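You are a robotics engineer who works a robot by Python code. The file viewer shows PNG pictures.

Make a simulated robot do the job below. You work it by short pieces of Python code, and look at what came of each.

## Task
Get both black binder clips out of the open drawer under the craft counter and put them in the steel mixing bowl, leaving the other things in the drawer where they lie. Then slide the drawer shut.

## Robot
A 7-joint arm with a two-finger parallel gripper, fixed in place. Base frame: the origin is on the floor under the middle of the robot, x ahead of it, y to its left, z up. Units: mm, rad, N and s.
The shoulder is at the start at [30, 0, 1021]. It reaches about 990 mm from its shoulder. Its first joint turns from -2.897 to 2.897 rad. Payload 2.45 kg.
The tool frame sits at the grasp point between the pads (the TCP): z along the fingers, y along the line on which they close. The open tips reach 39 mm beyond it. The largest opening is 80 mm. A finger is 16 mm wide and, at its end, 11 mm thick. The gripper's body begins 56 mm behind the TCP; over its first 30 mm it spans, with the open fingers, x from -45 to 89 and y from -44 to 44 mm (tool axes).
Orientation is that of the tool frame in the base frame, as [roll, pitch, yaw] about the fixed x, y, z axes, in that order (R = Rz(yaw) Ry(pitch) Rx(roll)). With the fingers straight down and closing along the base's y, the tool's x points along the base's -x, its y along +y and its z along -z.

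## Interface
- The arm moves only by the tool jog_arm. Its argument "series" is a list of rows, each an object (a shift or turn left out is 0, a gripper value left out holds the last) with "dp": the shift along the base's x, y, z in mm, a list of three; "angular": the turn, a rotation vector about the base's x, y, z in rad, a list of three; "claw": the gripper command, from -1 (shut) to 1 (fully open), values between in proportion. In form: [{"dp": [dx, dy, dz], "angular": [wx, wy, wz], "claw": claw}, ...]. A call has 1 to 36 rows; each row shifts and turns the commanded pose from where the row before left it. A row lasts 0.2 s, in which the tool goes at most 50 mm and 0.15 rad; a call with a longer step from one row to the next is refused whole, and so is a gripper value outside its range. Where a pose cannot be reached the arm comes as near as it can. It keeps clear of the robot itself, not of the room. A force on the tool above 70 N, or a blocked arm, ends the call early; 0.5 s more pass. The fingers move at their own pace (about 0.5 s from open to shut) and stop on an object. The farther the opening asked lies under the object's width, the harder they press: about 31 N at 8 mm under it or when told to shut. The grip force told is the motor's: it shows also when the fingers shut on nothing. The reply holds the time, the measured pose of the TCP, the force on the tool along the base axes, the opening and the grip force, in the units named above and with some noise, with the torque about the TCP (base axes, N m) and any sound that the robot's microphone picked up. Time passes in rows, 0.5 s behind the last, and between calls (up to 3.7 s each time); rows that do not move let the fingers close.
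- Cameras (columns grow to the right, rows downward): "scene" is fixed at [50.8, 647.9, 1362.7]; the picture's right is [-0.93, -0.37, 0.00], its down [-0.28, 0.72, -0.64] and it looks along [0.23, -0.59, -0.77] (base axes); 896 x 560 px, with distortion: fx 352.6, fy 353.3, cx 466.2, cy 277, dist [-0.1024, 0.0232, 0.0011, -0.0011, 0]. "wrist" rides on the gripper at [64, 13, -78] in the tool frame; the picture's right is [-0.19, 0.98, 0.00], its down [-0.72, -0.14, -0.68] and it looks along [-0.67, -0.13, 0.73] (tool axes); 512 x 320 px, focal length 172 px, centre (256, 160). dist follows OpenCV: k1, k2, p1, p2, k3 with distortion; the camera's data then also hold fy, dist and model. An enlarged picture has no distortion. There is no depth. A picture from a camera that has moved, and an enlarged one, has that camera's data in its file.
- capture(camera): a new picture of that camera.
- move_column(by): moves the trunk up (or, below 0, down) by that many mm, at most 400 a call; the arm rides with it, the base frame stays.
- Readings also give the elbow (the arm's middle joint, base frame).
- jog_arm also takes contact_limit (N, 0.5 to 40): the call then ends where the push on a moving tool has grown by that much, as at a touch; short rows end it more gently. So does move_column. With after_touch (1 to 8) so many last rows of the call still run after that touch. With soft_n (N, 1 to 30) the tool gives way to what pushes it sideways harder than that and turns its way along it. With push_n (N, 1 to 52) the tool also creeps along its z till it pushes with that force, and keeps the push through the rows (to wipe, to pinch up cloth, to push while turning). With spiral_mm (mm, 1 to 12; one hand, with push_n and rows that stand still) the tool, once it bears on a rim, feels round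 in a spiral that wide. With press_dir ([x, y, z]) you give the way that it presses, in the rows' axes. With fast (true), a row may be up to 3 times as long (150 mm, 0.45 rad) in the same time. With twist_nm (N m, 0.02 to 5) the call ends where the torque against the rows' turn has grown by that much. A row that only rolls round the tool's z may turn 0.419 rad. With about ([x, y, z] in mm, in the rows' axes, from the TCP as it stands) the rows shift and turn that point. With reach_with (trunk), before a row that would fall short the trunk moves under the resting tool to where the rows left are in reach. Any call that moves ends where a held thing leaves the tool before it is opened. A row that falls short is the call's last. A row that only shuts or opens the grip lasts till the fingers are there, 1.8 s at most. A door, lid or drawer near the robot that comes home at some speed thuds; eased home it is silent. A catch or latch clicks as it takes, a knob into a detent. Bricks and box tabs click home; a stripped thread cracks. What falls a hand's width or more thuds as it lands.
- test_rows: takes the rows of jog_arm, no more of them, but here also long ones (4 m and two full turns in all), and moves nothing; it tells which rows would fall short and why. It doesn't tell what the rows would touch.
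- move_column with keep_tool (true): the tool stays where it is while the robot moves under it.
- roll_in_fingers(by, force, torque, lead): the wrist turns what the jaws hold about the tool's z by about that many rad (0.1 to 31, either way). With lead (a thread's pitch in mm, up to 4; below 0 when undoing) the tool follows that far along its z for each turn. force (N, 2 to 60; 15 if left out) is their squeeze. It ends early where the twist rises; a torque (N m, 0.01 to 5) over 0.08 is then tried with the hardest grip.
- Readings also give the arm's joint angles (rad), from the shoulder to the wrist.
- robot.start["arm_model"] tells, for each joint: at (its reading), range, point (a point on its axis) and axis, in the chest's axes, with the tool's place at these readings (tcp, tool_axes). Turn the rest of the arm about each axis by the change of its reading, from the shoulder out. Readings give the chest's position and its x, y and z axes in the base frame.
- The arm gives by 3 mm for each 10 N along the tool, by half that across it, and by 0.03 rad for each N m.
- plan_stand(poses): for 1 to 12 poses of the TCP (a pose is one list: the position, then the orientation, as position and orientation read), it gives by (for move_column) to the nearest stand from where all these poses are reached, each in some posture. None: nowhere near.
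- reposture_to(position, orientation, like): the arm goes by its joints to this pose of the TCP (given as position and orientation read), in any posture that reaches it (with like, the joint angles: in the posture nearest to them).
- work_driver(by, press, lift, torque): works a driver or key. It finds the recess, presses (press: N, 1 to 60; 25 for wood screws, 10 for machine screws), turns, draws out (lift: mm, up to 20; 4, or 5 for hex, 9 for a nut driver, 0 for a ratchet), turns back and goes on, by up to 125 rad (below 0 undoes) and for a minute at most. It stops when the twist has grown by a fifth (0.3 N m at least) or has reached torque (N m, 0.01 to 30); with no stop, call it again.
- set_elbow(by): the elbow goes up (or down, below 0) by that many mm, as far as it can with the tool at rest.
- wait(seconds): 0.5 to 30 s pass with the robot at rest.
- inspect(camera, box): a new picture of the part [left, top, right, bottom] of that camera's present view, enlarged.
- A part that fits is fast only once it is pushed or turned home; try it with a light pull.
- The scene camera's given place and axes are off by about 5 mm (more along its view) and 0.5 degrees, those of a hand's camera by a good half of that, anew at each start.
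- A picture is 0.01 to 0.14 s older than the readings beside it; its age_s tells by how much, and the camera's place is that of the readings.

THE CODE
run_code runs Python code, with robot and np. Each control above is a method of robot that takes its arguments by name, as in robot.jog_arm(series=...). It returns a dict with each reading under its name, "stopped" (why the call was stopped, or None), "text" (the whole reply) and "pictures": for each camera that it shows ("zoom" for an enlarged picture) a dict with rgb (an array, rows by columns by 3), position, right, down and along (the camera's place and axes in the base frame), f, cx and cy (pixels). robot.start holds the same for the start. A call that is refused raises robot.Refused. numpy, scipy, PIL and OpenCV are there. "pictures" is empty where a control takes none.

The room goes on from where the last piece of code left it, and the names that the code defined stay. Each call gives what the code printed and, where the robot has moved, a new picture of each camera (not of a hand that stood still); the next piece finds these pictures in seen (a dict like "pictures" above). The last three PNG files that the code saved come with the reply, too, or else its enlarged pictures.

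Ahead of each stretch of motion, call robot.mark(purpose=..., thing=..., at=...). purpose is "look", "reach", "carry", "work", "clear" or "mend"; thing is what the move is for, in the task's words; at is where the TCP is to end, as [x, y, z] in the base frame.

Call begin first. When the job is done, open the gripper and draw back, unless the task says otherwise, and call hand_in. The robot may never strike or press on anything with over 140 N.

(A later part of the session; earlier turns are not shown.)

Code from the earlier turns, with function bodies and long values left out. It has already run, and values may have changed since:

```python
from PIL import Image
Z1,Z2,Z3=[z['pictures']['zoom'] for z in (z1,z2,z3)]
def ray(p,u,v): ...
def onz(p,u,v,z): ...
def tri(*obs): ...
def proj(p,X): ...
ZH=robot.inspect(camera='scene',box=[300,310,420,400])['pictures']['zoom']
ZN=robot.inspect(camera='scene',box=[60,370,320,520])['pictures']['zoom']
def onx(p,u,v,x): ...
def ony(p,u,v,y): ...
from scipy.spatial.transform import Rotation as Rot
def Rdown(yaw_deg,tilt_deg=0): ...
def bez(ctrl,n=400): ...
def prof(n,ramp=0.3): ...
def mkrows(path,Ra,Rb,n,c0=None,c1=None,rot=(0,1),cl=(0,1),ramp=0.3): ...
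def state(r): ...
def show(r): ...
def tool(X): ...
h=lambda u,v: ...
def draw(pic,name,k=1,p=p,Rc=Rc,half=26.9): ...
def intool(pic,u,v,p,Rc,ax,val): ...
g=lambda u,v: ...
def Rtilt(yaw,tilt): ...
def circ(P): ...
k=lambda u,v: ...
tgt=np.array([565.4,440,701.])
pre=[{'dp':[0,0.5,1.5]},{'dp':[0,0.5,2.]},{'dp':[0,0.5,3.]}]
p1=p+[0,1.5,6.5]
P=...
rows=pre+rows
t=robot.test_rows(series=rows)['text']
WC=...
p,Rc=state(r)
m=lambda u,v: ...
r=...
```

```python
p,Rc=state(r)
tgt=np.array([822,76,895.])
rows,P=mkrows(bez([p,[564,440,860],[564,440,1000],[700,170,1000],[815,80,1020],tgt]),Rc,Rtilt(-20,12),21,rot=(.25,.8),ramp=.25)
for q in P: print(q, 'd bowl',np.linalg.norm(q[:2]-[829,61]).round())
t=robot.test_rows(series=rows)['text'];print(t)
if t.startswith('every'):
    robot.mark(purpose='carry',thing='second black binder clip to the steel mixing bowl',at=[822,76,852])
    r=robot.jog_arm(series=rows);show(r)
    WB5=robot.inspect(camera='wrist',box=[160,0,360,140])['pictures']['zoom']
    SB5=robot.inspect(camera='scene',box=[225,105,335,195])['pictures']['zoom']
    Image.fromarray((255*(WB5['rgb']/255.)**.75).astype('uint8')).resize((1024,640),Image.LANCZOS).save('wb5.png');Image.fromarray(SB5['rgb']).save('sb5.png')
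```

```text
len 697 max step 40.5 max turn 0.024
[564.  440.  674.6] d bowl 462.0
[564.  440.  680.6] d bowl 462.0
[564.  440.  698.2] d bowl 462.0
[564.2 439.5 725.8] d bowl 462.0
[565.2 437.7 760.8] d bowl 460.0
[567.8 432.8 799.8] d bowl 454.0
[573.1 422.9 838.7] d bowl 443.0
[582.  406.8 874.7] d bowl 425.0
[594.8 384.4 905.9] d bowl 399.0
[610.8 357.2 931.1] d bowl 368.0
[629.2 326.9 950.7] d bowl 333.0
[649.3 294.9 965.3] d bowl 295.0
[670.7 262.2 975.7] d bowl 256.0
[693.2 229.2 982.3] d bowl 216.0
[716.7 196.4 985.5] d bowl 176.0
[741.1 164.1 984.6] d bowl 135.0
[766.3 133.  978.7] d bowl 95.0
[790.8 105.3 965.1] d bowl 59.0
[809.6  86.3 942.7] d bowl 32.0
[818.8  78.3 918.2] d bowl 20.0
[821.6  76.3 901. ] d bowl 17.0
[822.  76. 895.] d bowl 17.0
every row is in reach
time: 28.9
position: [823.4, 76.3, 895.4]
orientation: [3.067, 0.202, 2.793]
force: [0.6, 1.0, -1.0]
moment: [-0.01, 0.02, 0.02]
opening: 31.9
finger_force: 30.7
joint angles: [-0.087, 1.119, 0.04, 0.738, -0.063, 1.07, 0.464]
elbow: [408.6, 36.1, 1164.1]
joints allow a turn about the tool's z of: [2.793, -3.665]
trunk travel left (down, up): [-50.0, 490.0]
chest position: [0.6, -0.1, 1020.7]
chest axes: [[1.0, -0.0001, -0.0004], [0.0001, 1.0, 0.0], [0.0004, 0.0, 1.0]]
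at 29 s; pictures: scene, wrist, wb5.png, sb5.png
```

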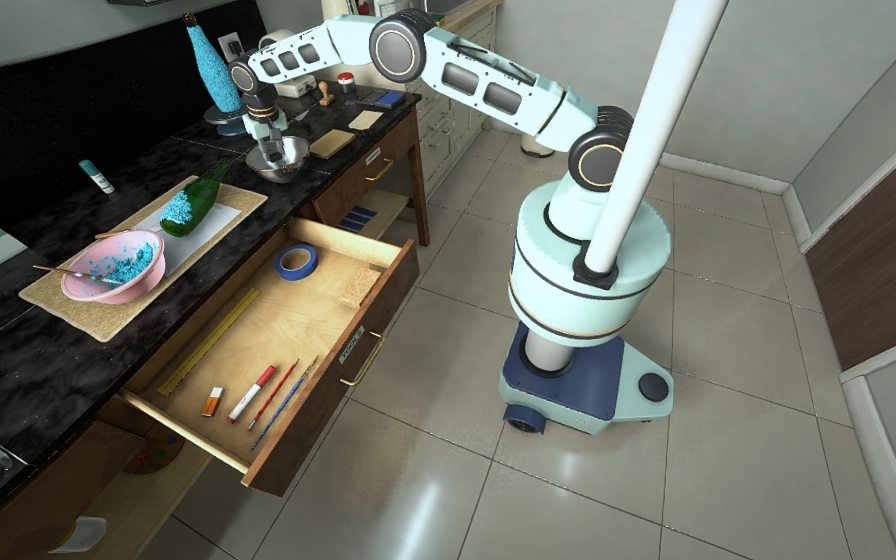

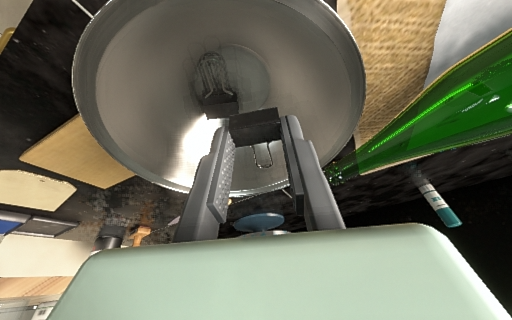

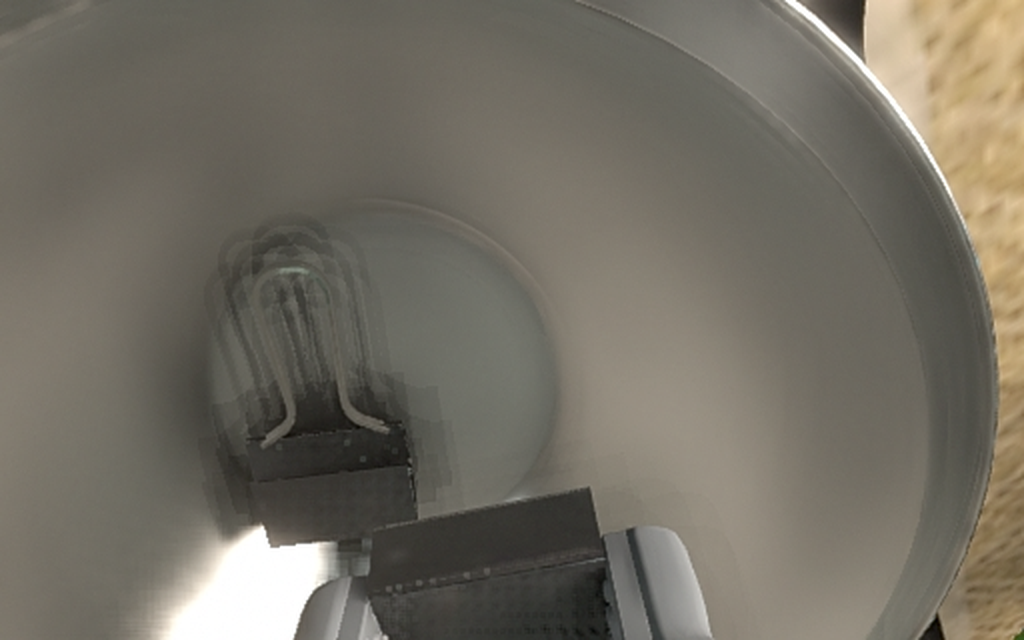

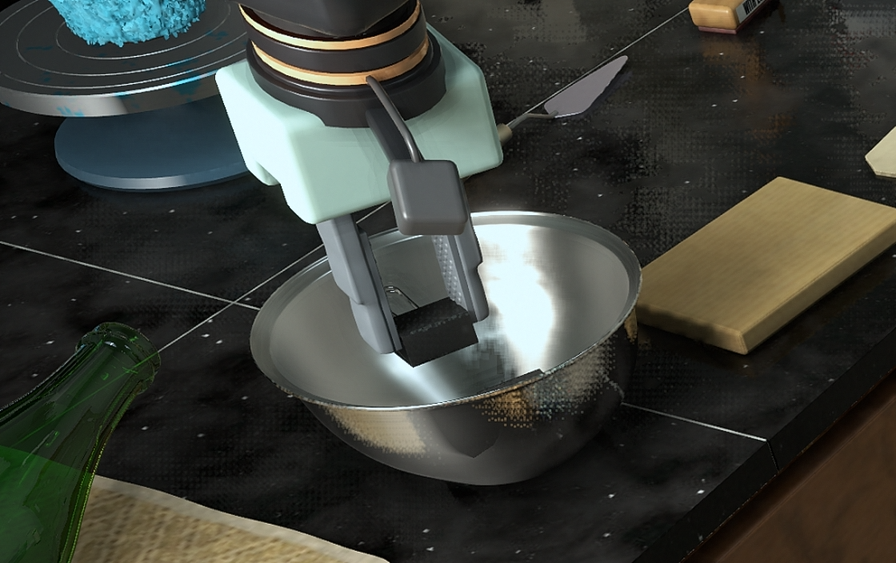

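```python
p,Rc=state(r)
n5=lambda u,v:(WB5,u/2-.25,v/2-.25)
print('bottom',circ([onz(*n5(*q),809) for q in [(207,370),(370,208),(470,235),(535,305),(555,400),(520,492)]]))
print('A',onz(*n5(248,440),814),onz(*n5(405,423),814),onz(*n5(270,546),825),onz(*n5(418,525),825),onz(*n5(290,272),814))
for T in ([815,76,848],[812,75,847]):
    T=np.array(T);print(T)
    for nm,q in [('+finger',(8,30,26)),('+finger',(-8,30,26)),('-finger',(8,-30,26)),('-finger',(-8,-19,26)),('handle',(-40,6,21)),('clip back',(11,16,27)),('cam',(78,27,-66)),('cam',(78,0,-66))]:
        X=T+Rc.apply(q);print(' ',nm,X,np.linalg.norm(X[:2]-[828,59]).round())
```

```text
bottom (array([827.5,  60. ]), np.float64(35.7))
A [815.1  34.  814. ] [829.8  62.3 814. ] [831.3  25.6 825. ] [844.9  54.4 825. ] [795.5  62.5 814. ]
[815  76 848]
  +finger [823.  107.  823.2] 48.0
  +finger [837.7 101.6 826.4] 44.0
  -finger [803.4  50.5 818.8] 26.0
  -finger [821.7  55.5 822.8] 7.0
  handle [858.3  68.3 835.9] 32.0
  clip back [815.9  94.8 820.6] 38.0
  cam [737.9 127.4 898.8] 113.0
  cam [729.1 102.  896.8] 108.0
[812  75 847]
  +finger [820.  106.  822.2] 48.0
  +finger [834.7 100.6 825.4] 42.0
  -finger [800.4  49.5 817.8] 29.0
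  -finger [818.7  54.5 821.8] 10.0
  handle [855.3  67.3 834.9] 29.0
  clip back [812.9  93.8 819.6] 38.0
  cam [734.9 126.4 897.8] 115.0
  cam [726.1 101.  895.8] 110.0
at 29 s; pictures: none, as the robot has not moved
```

```python
d=np.array([813,77,851.])-p
robot.mark(purpose='carry',thing='second black binder clip into the steel mixing bowl',at=[813,77,851])
r=robot.jog_arm(series=[{'dp':list(d/10)} for i in range(10)],contact_limit=3);print(r['stopped'],r['position'],r['force'])
if not r['stopped']:
    robot.mark(purpose='clear',thing='second black binder clip in the bowl',at=[813,77,851])
    r=robot.jog_arm(series=[{'claw':0.05}]);show(r)
WB6=robot.inspect(camera='wrist',box=[150,20,370,180])['pictures']['zoom']
SB6=robot.inspect(camera='scene',box=[225,105,335,195])['pictures']['zoom']
Image.fromarray((255*(WB6['rgb']/255.)**.7).astype('uint8')).resize((1024,640),Image.LANCZOS).save('wb6.png');Image.fromarray(SB6['rgb']).save('sb6.png')
```

```text
None [812.8, 77.5, 850.1] [0.7, -0.6, -0.2]
time: 32.2
position: [813.2, 77.1, 850.5]
orientation: [3.058, 0.194, 2.794]
force: [0.6, 0.2, -0.1]
mean force: [0.08, 0.08, 0.01]
moment: [0.0, -0.01, 0.03]
opening: 41.8
finger_force: 0.0
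joint angles: [-0.084, 1.127, 0.04, 0.843, -0.058, 0.96, 0.468]
elbow: [413.8, 35.1, 1161.2]
joints allow a turn about the tool's z of: [2.793, -3.84]
trunk travel left (down, up): [-50.0, 490.0]
chest position: [0.6, -0.1, 1020.7]
chest axes: [[1.0, 0.0, -0.0004], [0.0, 1.0, 0.0], [0.0004, 0.0, 1.0]]
at 32 s; pictures: scene, wrist, wb6.png, sb6.png
```

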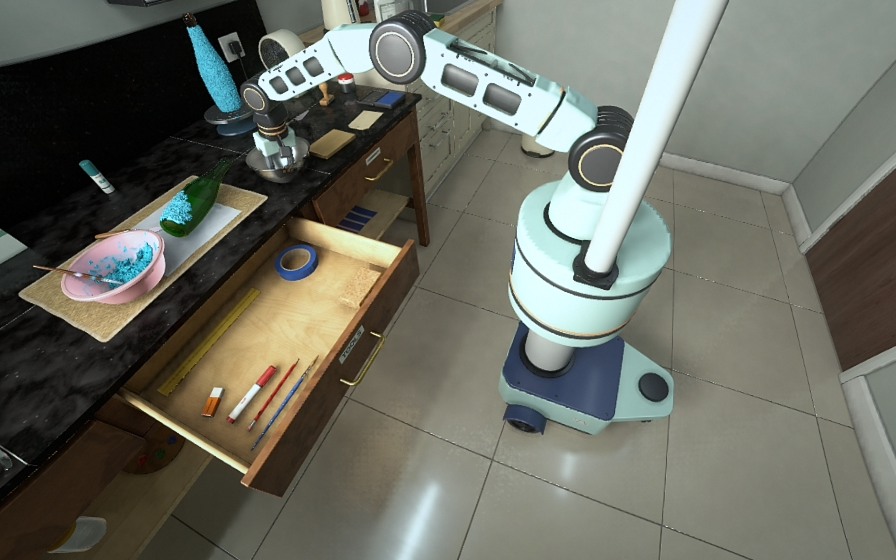

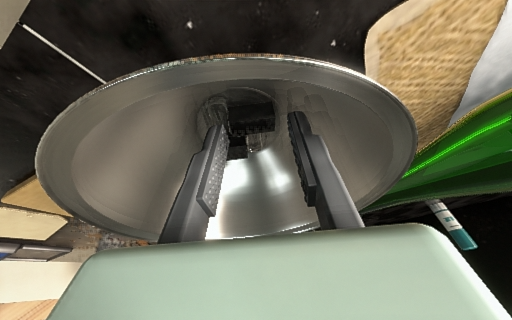

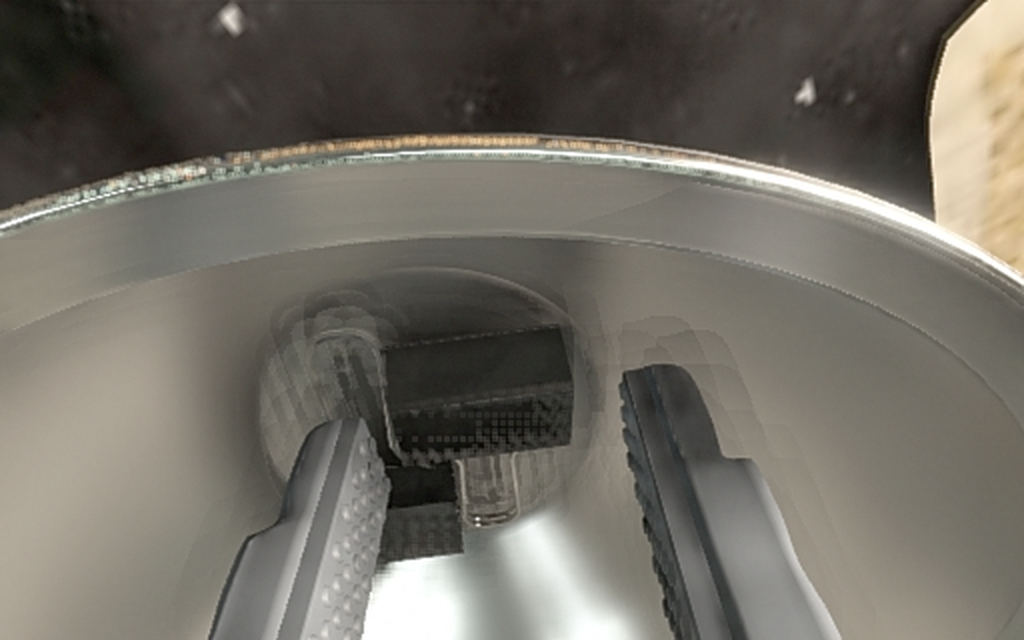

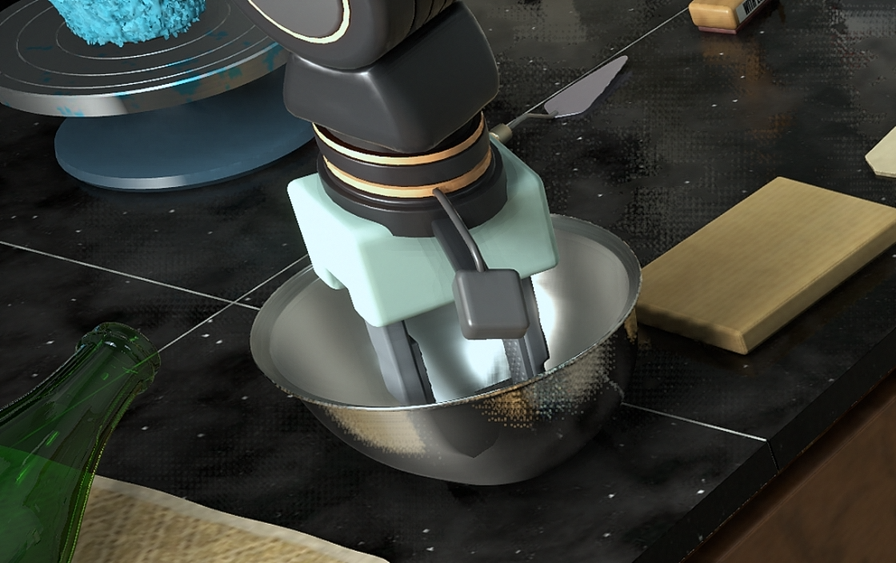

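```python
p,Rc=state(r)
tgt=np.array([345,417,743.])
path=bez([p,[806,80,1060],[680,200,1000],[420,400,1000],[300,417,930],[290,417,765],tgt])
rows,P=mkrows(path,Rc,Rtilt(0,50),25,0.05,-1,rot=(.12,.85),cl=(.2,.5),ramp=.22)
Rk=Rc
for q,rw in zip(P[1:],rows):
    Rk=Rot.from_rotvec(rw['angular'])*Rk
    print(q,'tip',q+Rk.apply([0,0,39]),'cam',q+Rk.apply([89,13,-80]),'wrist',q+Rk.apply([0,0,-204]))
print(robot.test_rows(series=rows)['text'])
print(robot.test_rows(series=rows+[{'dp':[36,0,0]}]*10)['text'])
```

```text
len 824 max step 39.2 max turn 0.048
[813.   77.2 856.1] tip [821.1  77.7 817.9] cam [718.4 118.2 918.2] wrist [ 770.3   74.6 1055.5]
[811.8  78.  872.3] tip [820.   78.5 834.2] cam [717.2 119.  934.4] wrist [ 769.1   75.3 1071.8]
[808.1  81.  897.5] tip [816.2  81.5 859.3] cam [713.4 122.  959.6] wrist [ 765.4   78.3 1097. ]
[798.5  89.1 927.9] tip [806.7  89.6 889.8] cam [703.9 130.  990. ] wrist [ 755.9   86.4 1127.4]
[779.9 104.9 956.2] tip [788.9 105.3 918.2] cam [ 683.6  145.3 1016.1] wrist [ 733.1  103.  1154.7]
[753.9 126.6 975.6] tip [764.4 126.7 938. ] cam [ 654.4  165.9 1030.8] wrist [ 698.6  126.2 1172. ]
[724.7 150.3 986.6] tip [736.9 150.1 949.5] cam [ 622.2  188.4 1037. ] wrist [ 661.1  151.2 1180.4]
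[694.3 174.4 992. ] tip [708.  174.  955.5] cam [ 589.   211.  1037.5] wrist [ 622.4  176.4 1182.9]
[663.3 198.2 993.8] tip [678.6 197.6 957.9] cam [ 555.5  233.4 1034.3] wrist [ 583.2  201.1 1181.4]
[631.9 221.6 992.8] tip [648.7 220.9 957.7] cam [ 521.8  255.2 1028.2] wrist [ 543.8  225.2 1176.8]
[600.2 244.5 989.7] tip [618.6 243.7 955.3] cam [ 488.1  276.4 1019.9] wrist [ 504.3  248.7 1169.7]
[568.4 266.9 984.6] tip [588.2 266.  951. ] cam [ 454.6  296.9 1009.6] wrist [ 464.8  271.3 1160.3]
[536.5 288.5 977.6] tip [557.8 287.6 944.9] cam [421.2 316.7 997.3] wrist [ 425.4  293.1 1148.6]
[504.6 309.4 968.6] tip [527.3 308.6 936.9] cam [388.  335.6 983. ] wrist [ 386.1  313.9 1134.7]
[472.9 329.5 957.4] tip [496.9 328.7 926.7] cam [355.3 353.6 966.5] wrist [ 347.3  333.7 1118.2]
[441.5 348.5 943.6] tip [466.8 347.7 914. ] cam [323.2 370.4 947.4] wrist [ 309.1  352.2 1098.8]
[410.9 366.1 926.7] tip [437.5 365.5 898.1] cam [292.2 385.9 925.1] wrist [ 271.9  369.1 1076. ]
[381.9 382.1 905.8] tip [409.6 381.7 878.4] cam [263.  399.5 898.8] wrist [ 236.6  384.2 1049. ]
[355.7 395.7 880.1] tip [384.6 395.5 854. ] cam [236.9 410.8 867.9] wrist [ 204.3  396.8 1016.9]
[334.6 406.3 849. ] tip [364.4 406.3 823.9] cam [216.1 419.3 832.2] wrist [178.3 406.3 980.1]
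[322.2 413.  814.2] tip [352.1 413.  789.1] cam [203.7 426.  797.5] wrist [166.  413.  945.3]
[321.  416.1 781.6] tip [350.9 416.1 756.5] cam [202.5 429.1 764.8] wrist [164.7 416.1 912.7]
[329.1 416.9 757.4] tip [358.9 416.9 732.3] cam [210.6 429.9 740.6] wrist [172.8 416.9 888.5]
[340.1 417.  745.6] tip [369.9 417.  720.5] cam [221.6 430.  728.8] wrist [183.8 417.  876.7]
[345. 417. 743.] tip [374.9 417.  717.9] cam [226.5 430.  726.2] wrist [188.7 417.  874.1]
every row is in reach
every row is in reach
at 32 s; pictures: scene, wrist
```

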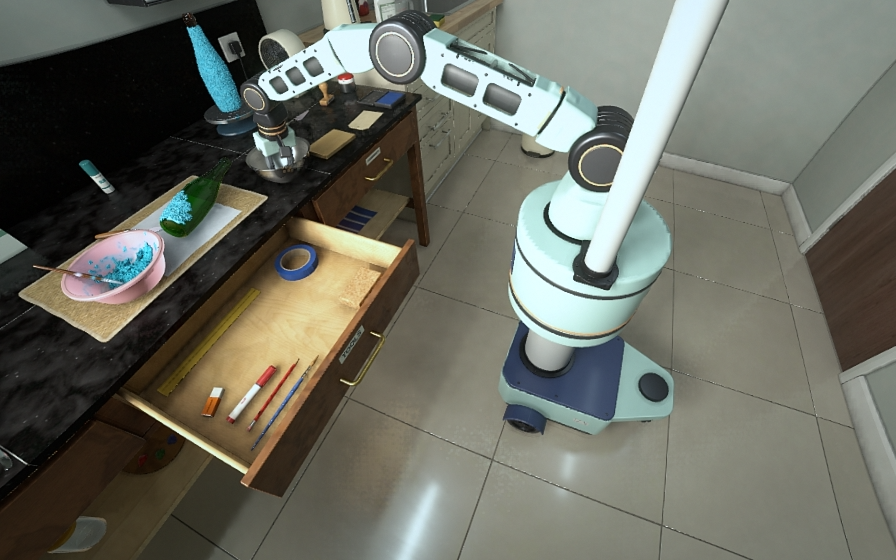

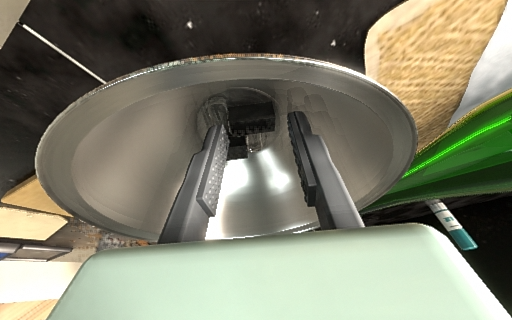

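```python
robot.mark(purpose='reach',thing='front of the open drawer',at=[345,417,743])
r=robot.jog_arm(series=rows);show(r)
WD=robot.capture(camera='wrist')['pictures']['wrist']
SD=robot.inspect(camera='scene',box=[290,280,430,400])['pictures']['zoom']
Image.fromarray(WD['rgb']).resize((1024,640),Image.LANCZOS).save('wd.png');Image.fromarray(SD['rgb']).save('sd.png')
```

```text
time: 39.3
position: [344.7, 416.7, 742.6]
orientation: [-3.138, 0.878, 3.136]
force: [0.6, 0.3, 0.6]
moment: [0.03, -0.01, 0.0]
opening: 0.0
finger_force: 30.5
joint angles: [-0.771, 1.012, 0.508, 2.059, -1.93, 1.211, 2.8]
elbow: [274.6, 267.7, 1205.7]
joints allow a turn about the tool's z of: [0.698, -5.934]
trunk travel left (down, up): [-50.0, 490.0]
chest position: [0.5, 0.0, 1021.0]
chest axes: [[1.0, 0.0, -0.0003], [0.0, 1.0, -0.0002], [0.0003, 0.0002, 1.0]]
at 39 s; pictures: scene, wrist, wd.png, sd.png
```

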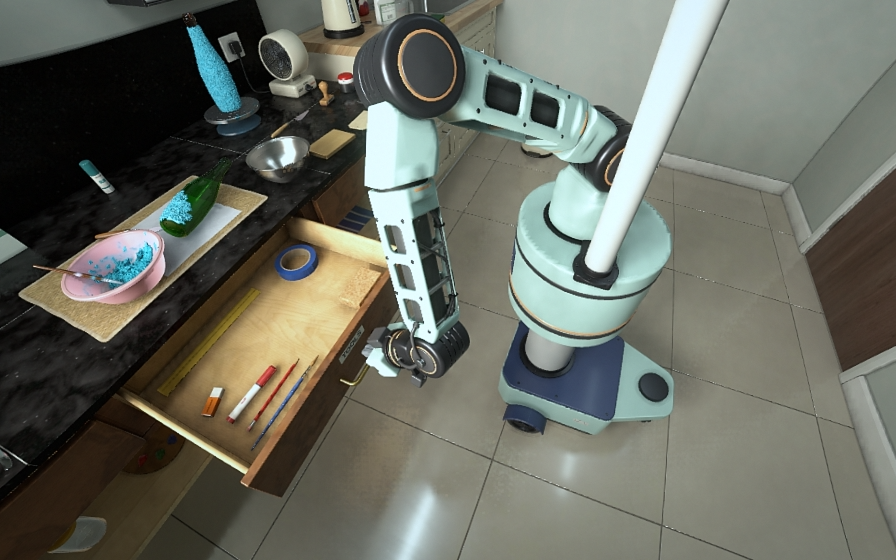

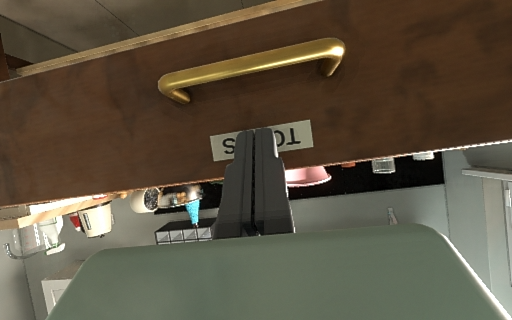

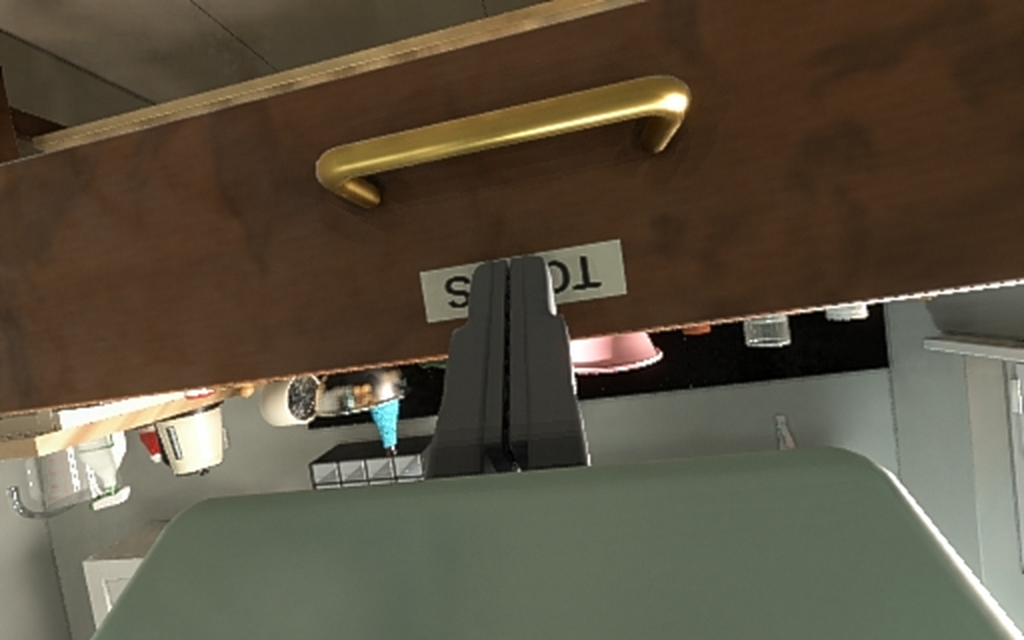

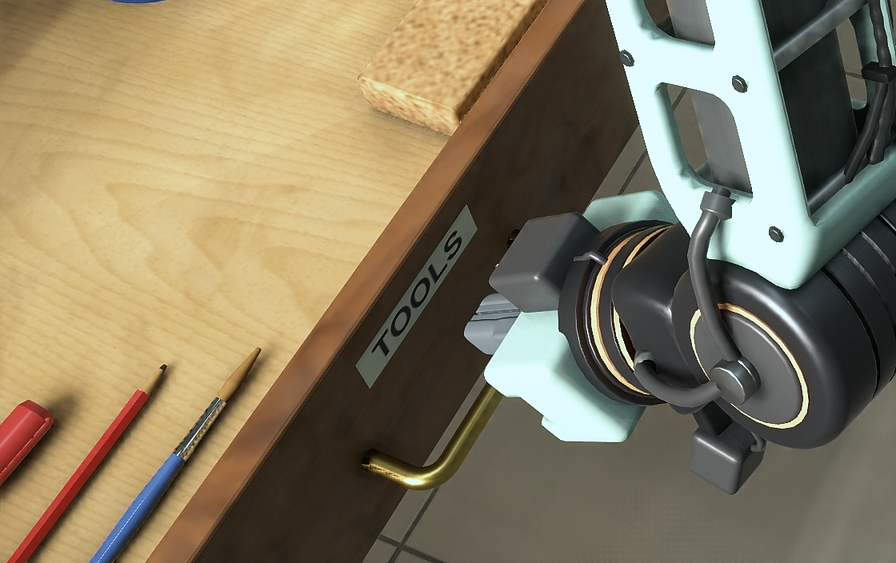

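```python
p,Rc=state(r)
q=lambda u,v:(WD,u/2-.25,v/2-.25)
tip=intool(*q(509,259),p,Rc,0,8);print('tip',tip,p+Rc.apply([-8,0,tip[2]]))
for w,a in [((420,272),(484,122)),((428,322),(471,91)),((620,240),(342,334)),((627,293),(323,303))]:
    print('label',tri(q(*w),(ZH,*a)))
print('roots',tri(q(367,196),(ZH,532,137)),tri(q(654,140),(ZH,339,427)))
print('label on x',[onx(*q(*w),392) for w in [(420,272),(620,240)]],'roots',[onx(*q(*w),392) for w in [(367,196),(654,140)]])
```

```text
tip [8.  1.1 7.9] [355.9 416.6 743.7]
label (array([392.5, 369.7, 724.6]), [1.7, 1.7])
label (array([391.1, 370.5, 747.2]), [1.5, 1.5])
label (array([390.2, 456.1, 726.3]), [2.3, 2.3])
label (array([390.5, 456. , 747.9]), [2.4, 2.4])
roots (array([392.9, 351.3, 686.8]), [1.0, 1.0]) (array([390.5, 473.6, 690.5]), [2.7, 2.7])
label on x [array([392. , 371.7, 724.4]), array([392. , 458.6, 725.1])] roots [array([392. , 352.8, 687.1]), array([392. , 476.6, 688.4])]
at 39 s; pictures: none, as the robot has not moved
```

```python
steps=[4,8,9,9,9,10,12,14,16]+[18]*10+[16,13,10,7,5,3]
rows=[{'dp':[d,0,0]} for d in steps];print(sum(steps))
t=robot.test_rows(series=rows+[{'dp':[48,0,0]}])['text'];print(t)
if t.startswith('every'):
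    robot.mark(purpose='work',thing='slide the drawer shut',at=[710,417,743])
    r=robot.jog_arm(series=rows);show(r)
    WE=robot.capture(camera='wrist')['pictures']['wrist']
    SE=robot.inspect(camera='scene',box=[80,190,380,460])['pictures']['zoom']
    Image.fromarray(WE['rgb']).resize((1024,640),Image.LANCZOS).save('we.png');Image.fromarray(SE['rgb']).save('se.png')
```

```text
325
every row is in reach
time: 44.7
position: [668.7, 417.3, 743.7]
orientation: [-3.138, 0.877, 3.136]
force: [-3.1, 0.5, 0.3]
moment: [-0.01, -0.03, 0.02]
opening: 0.0
finger_force: 30.4
joint angles: [-0.497, 1.178, 0.349, 1.37, -1.923, 0.749, 2.194]
elbow: [365.7, 199.1, 1143.2]
joints allow a turn about the tool's z of: [0.873, -5.236]
trunk travel left (down, up): [-50.0, 490.0]
chest position: [0.4, -0.1, 1021.0]
chest axes: [[1.0, 0.0, -0.0001], [0.0, 1.0, -0.0001], [0.0001, 0.0001, 1.0]]
at 45 s; pictures: scene, wrist, we.png, se.png
```

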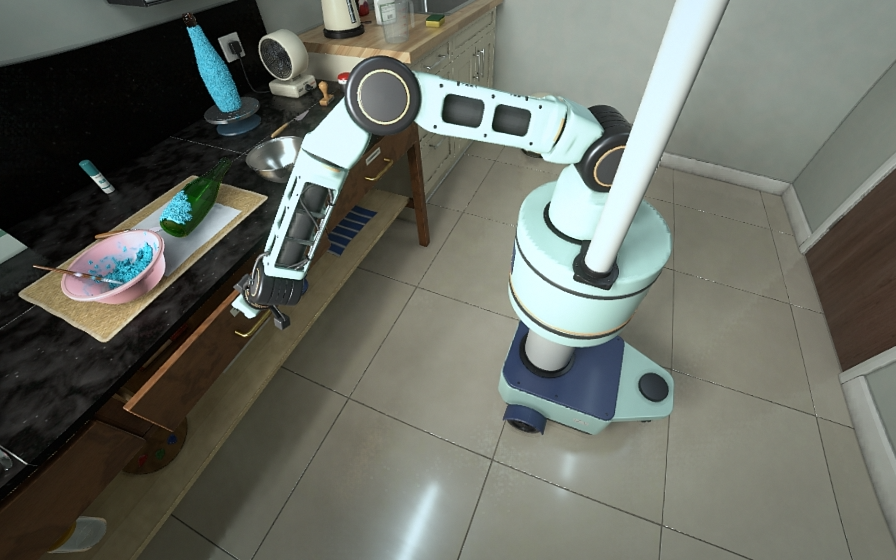

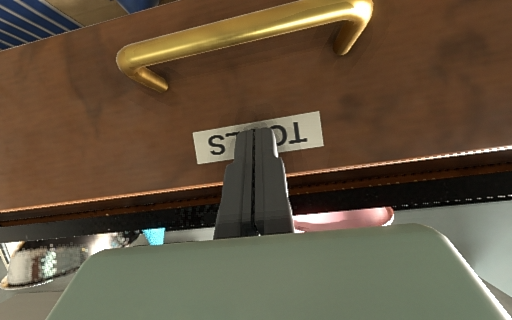

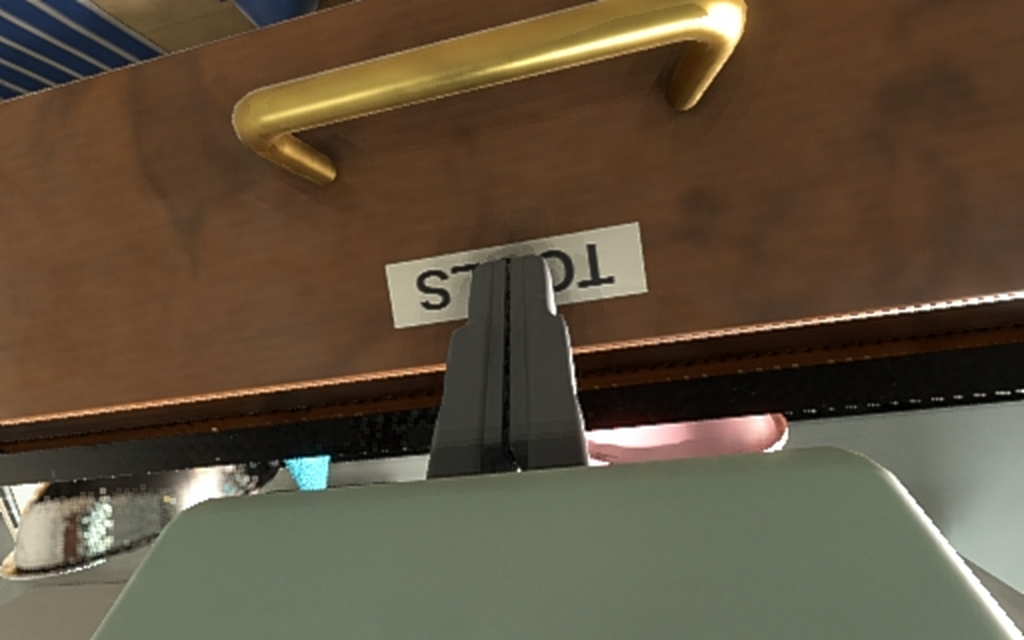

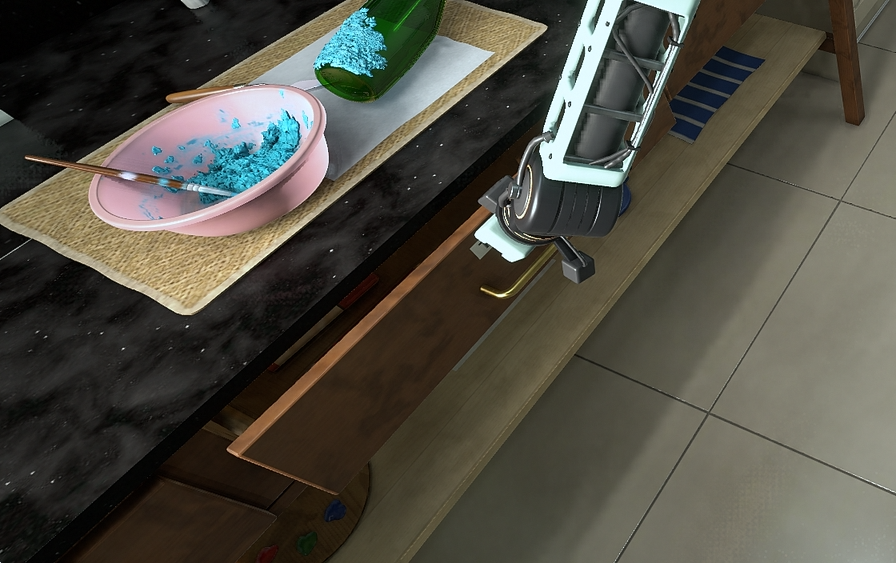

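```python
print('front corner now',onz(SE,240,456,767),'before',onz(Z1,424,505,767),'neighbour',onz(ZN,120,203,767))
p,Rc=state(r)
print('face',tri((WE,193,132),(WE,193,132)) if False else [ony(WE,386/2,265/2,371.7),ony(WE,638/2,222/2,458.6)])
robot.mark(purpose='work',thing='ease the drawer home',at=[712,417,743])
r=robot.jog_arm(series=[{'dp':[4,0,0]}]*8+[{'dp':[2.5,0,0]}]*8,contact_limit=10);show(r)
WG=robot.capture(camera='wrist')['pictures']['wrist']
SG=robot.inspect(camera='scene',box=[80,190,380,460])['pictures']['zoom']
SG2=robot.inspect(camera='scene',box=[70,370,190,460])['pictures']['zoom']
Image.fromarray(WG['rgb']).resize((1024,640),Image.LANCZOS).save('wg.png');Image.fromarray(SG['rgb']).save('sg.png');Image.fromarray((255*(SG2['rgb']/255.)**.6).astype('uint8')).save('sg2.png')
```

```text
front corner now [680.7 697.2 767. ] before [391.4 698.  767. ] neighbour [730.7 733.7 767. ]
face [array([686.1, 371.7, 723.9]), array([678.4, 458.6, 725.7])]
time: 47.9
position: [705.3, 416.2, 744.5]
orientation: [-3.14, 0.878, 3.136]
force: [-3.1, -0.2, 0.2]
moment: [-0.05, 0.03, -0.02]
opening: 0.0
finger_force: 26.5
joint angles: [-0.483, 1.23, 0.346, 1.234, -1.859, 0.705, 2.07]
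elbow: [374.0, 194.4, 1125.2]
joints allow a turn about the tool's z of: [1.047, -5.061]
trunk travel left (down, up): [-50.0, 490.0]
chest position: [0.5, -0.1, 1021.0]
chest axes: [[1.0, 0.0, -0.0002], [0.0, 1.0, -0.0001], [0.0002, 0.0001, 1.0]]
heard: thud
stopped in row 13: the force on the tool changed by as much as was asked; the commanded pose now lies on the row's line, as far along as the tool got
at 48 s; pictures: scene, wrist, wg.png, sg.png, sg2.png
```

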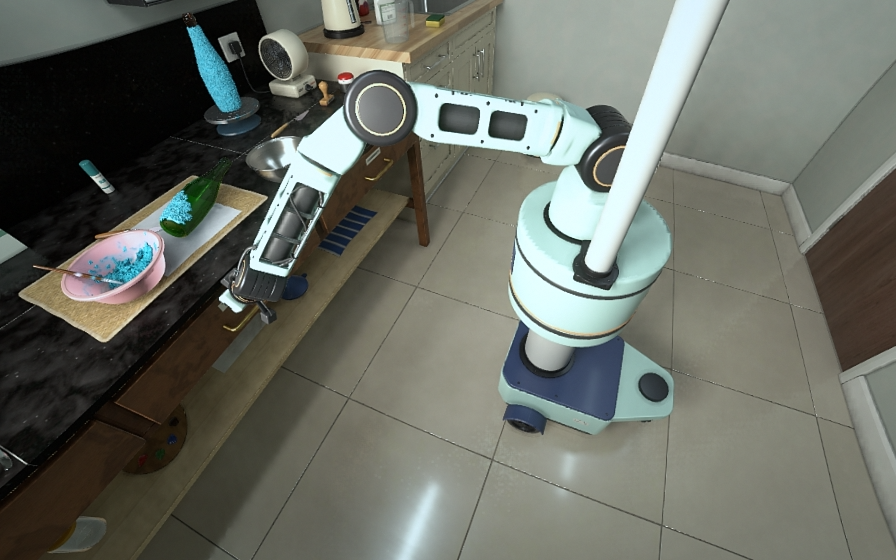

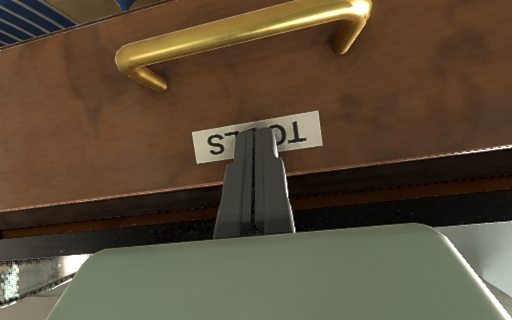

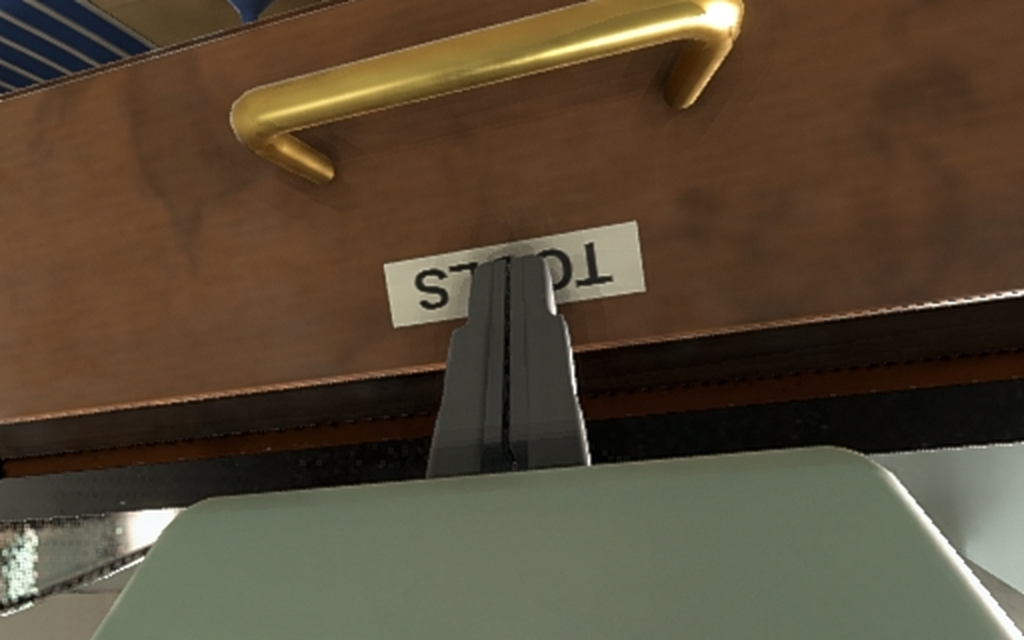

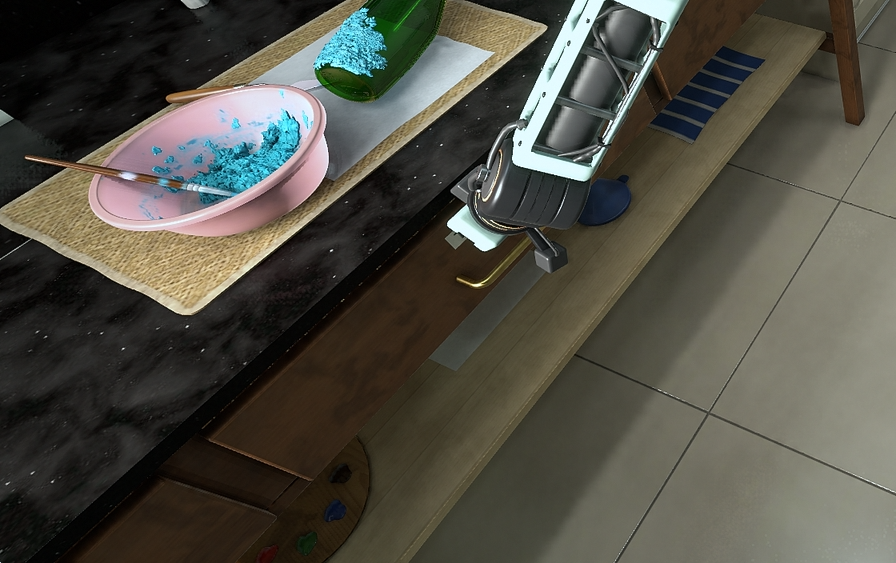

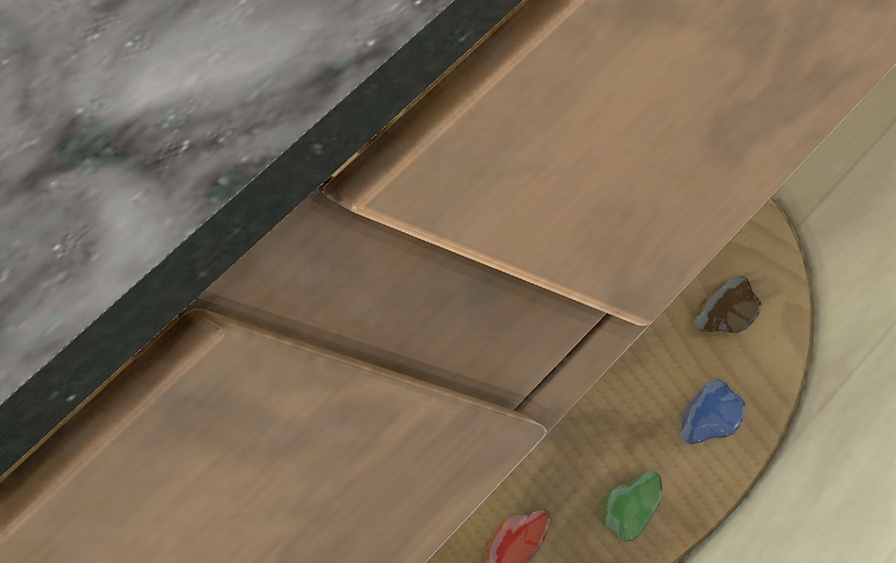

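```python
print('ours',onz(SG2,355,208,767),'neighbour',onz(SG2,222,333,767))
p,Rc=state(r)
tgt=np.array([570,417,830.])
rows,P=mkrows(bez([p,[630,417,765],tgt]),Rc,Rc,8,-1,1,cl=(.35,1),ramp=.35)
robot.mark(purpose='clear',thing='shut drawer',at=[570,417,830])
r=robot.jog_arm(series=rows);show(r)
F1=robot.inspect(camera='scene',box=[70,370,190,460])['pictures']['zoom']
F2=robot.inspect(camera='scene',box=[225,105,335,195])['pictures']['zoom']
Image.fromarray((255*(F1['rgb']/255.)**.6).astype('uint8')).save('f1.png');Image.fromarray(F2['rgb']).save('f2.png')
```

```text
ours [719.3 697.4 767. ] neighbour [718.9 736.5 767. ]
len 162 max step 27.0 max turn 0.0
time: 50.0
position: [571.0, 416.7, 828.6]
orientation: [-3.131, 0.877, -3.141]
force: [0.4, 0.7, -0.3]
moment: [0.0, 0.03, -0.01]
opening: 79.8
finger_force: 0.1
joint angles: [-0.543, 0.909, 0.396, 1.71, -1.859, 0.855, 2.292]
elbow: [316.6, 186.2, 1243.0]
joints allow a turn about the tool's z of: [0.698, -5.411]
trunk travel left (down, up): [-50.0, 490.0]
chest position: [0.5, -0.1, 1021.0]
chest axes: [[1.0, 0.0, -0.0003], [0.0, 1.0, -0.0001], [0.0003, 0.0001, 1.0]]
at 50 s; pictures: scene, wrist, f1.png, f2.png
```

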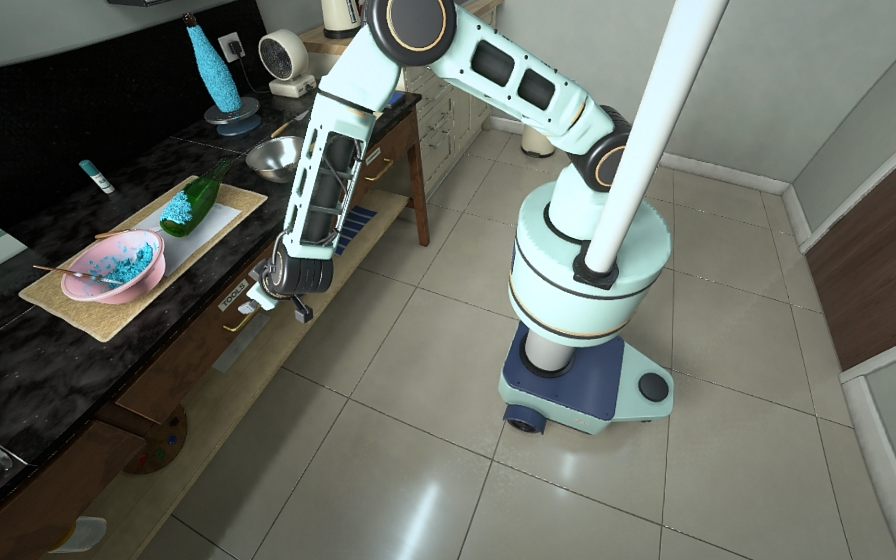

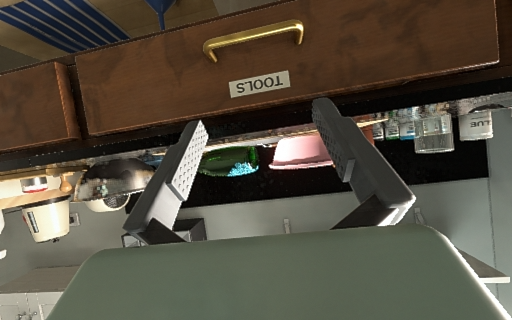

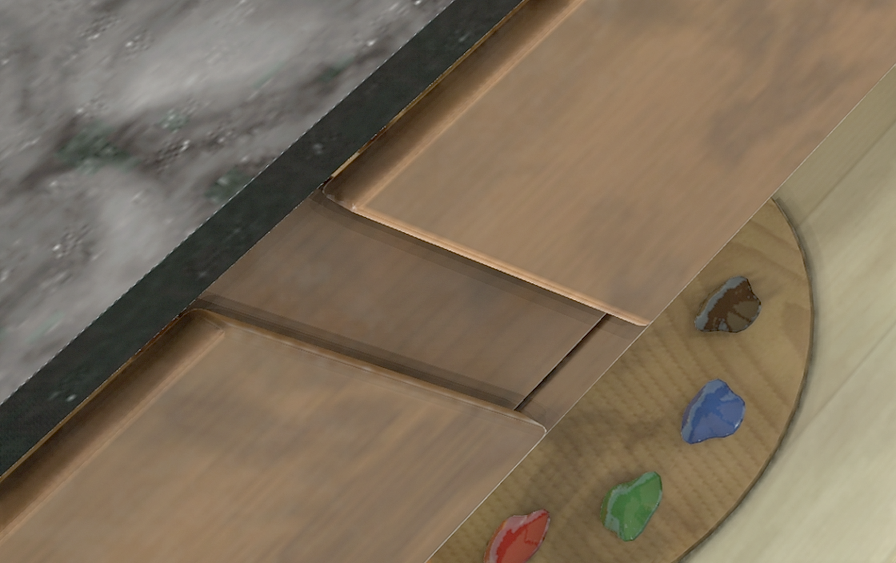

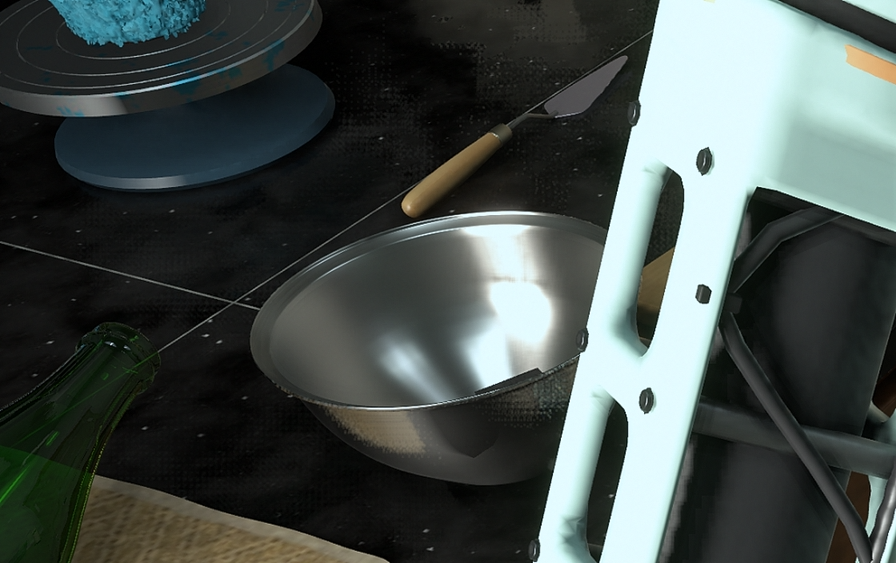

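Request:
hand_in()

```text
Handed in.
```

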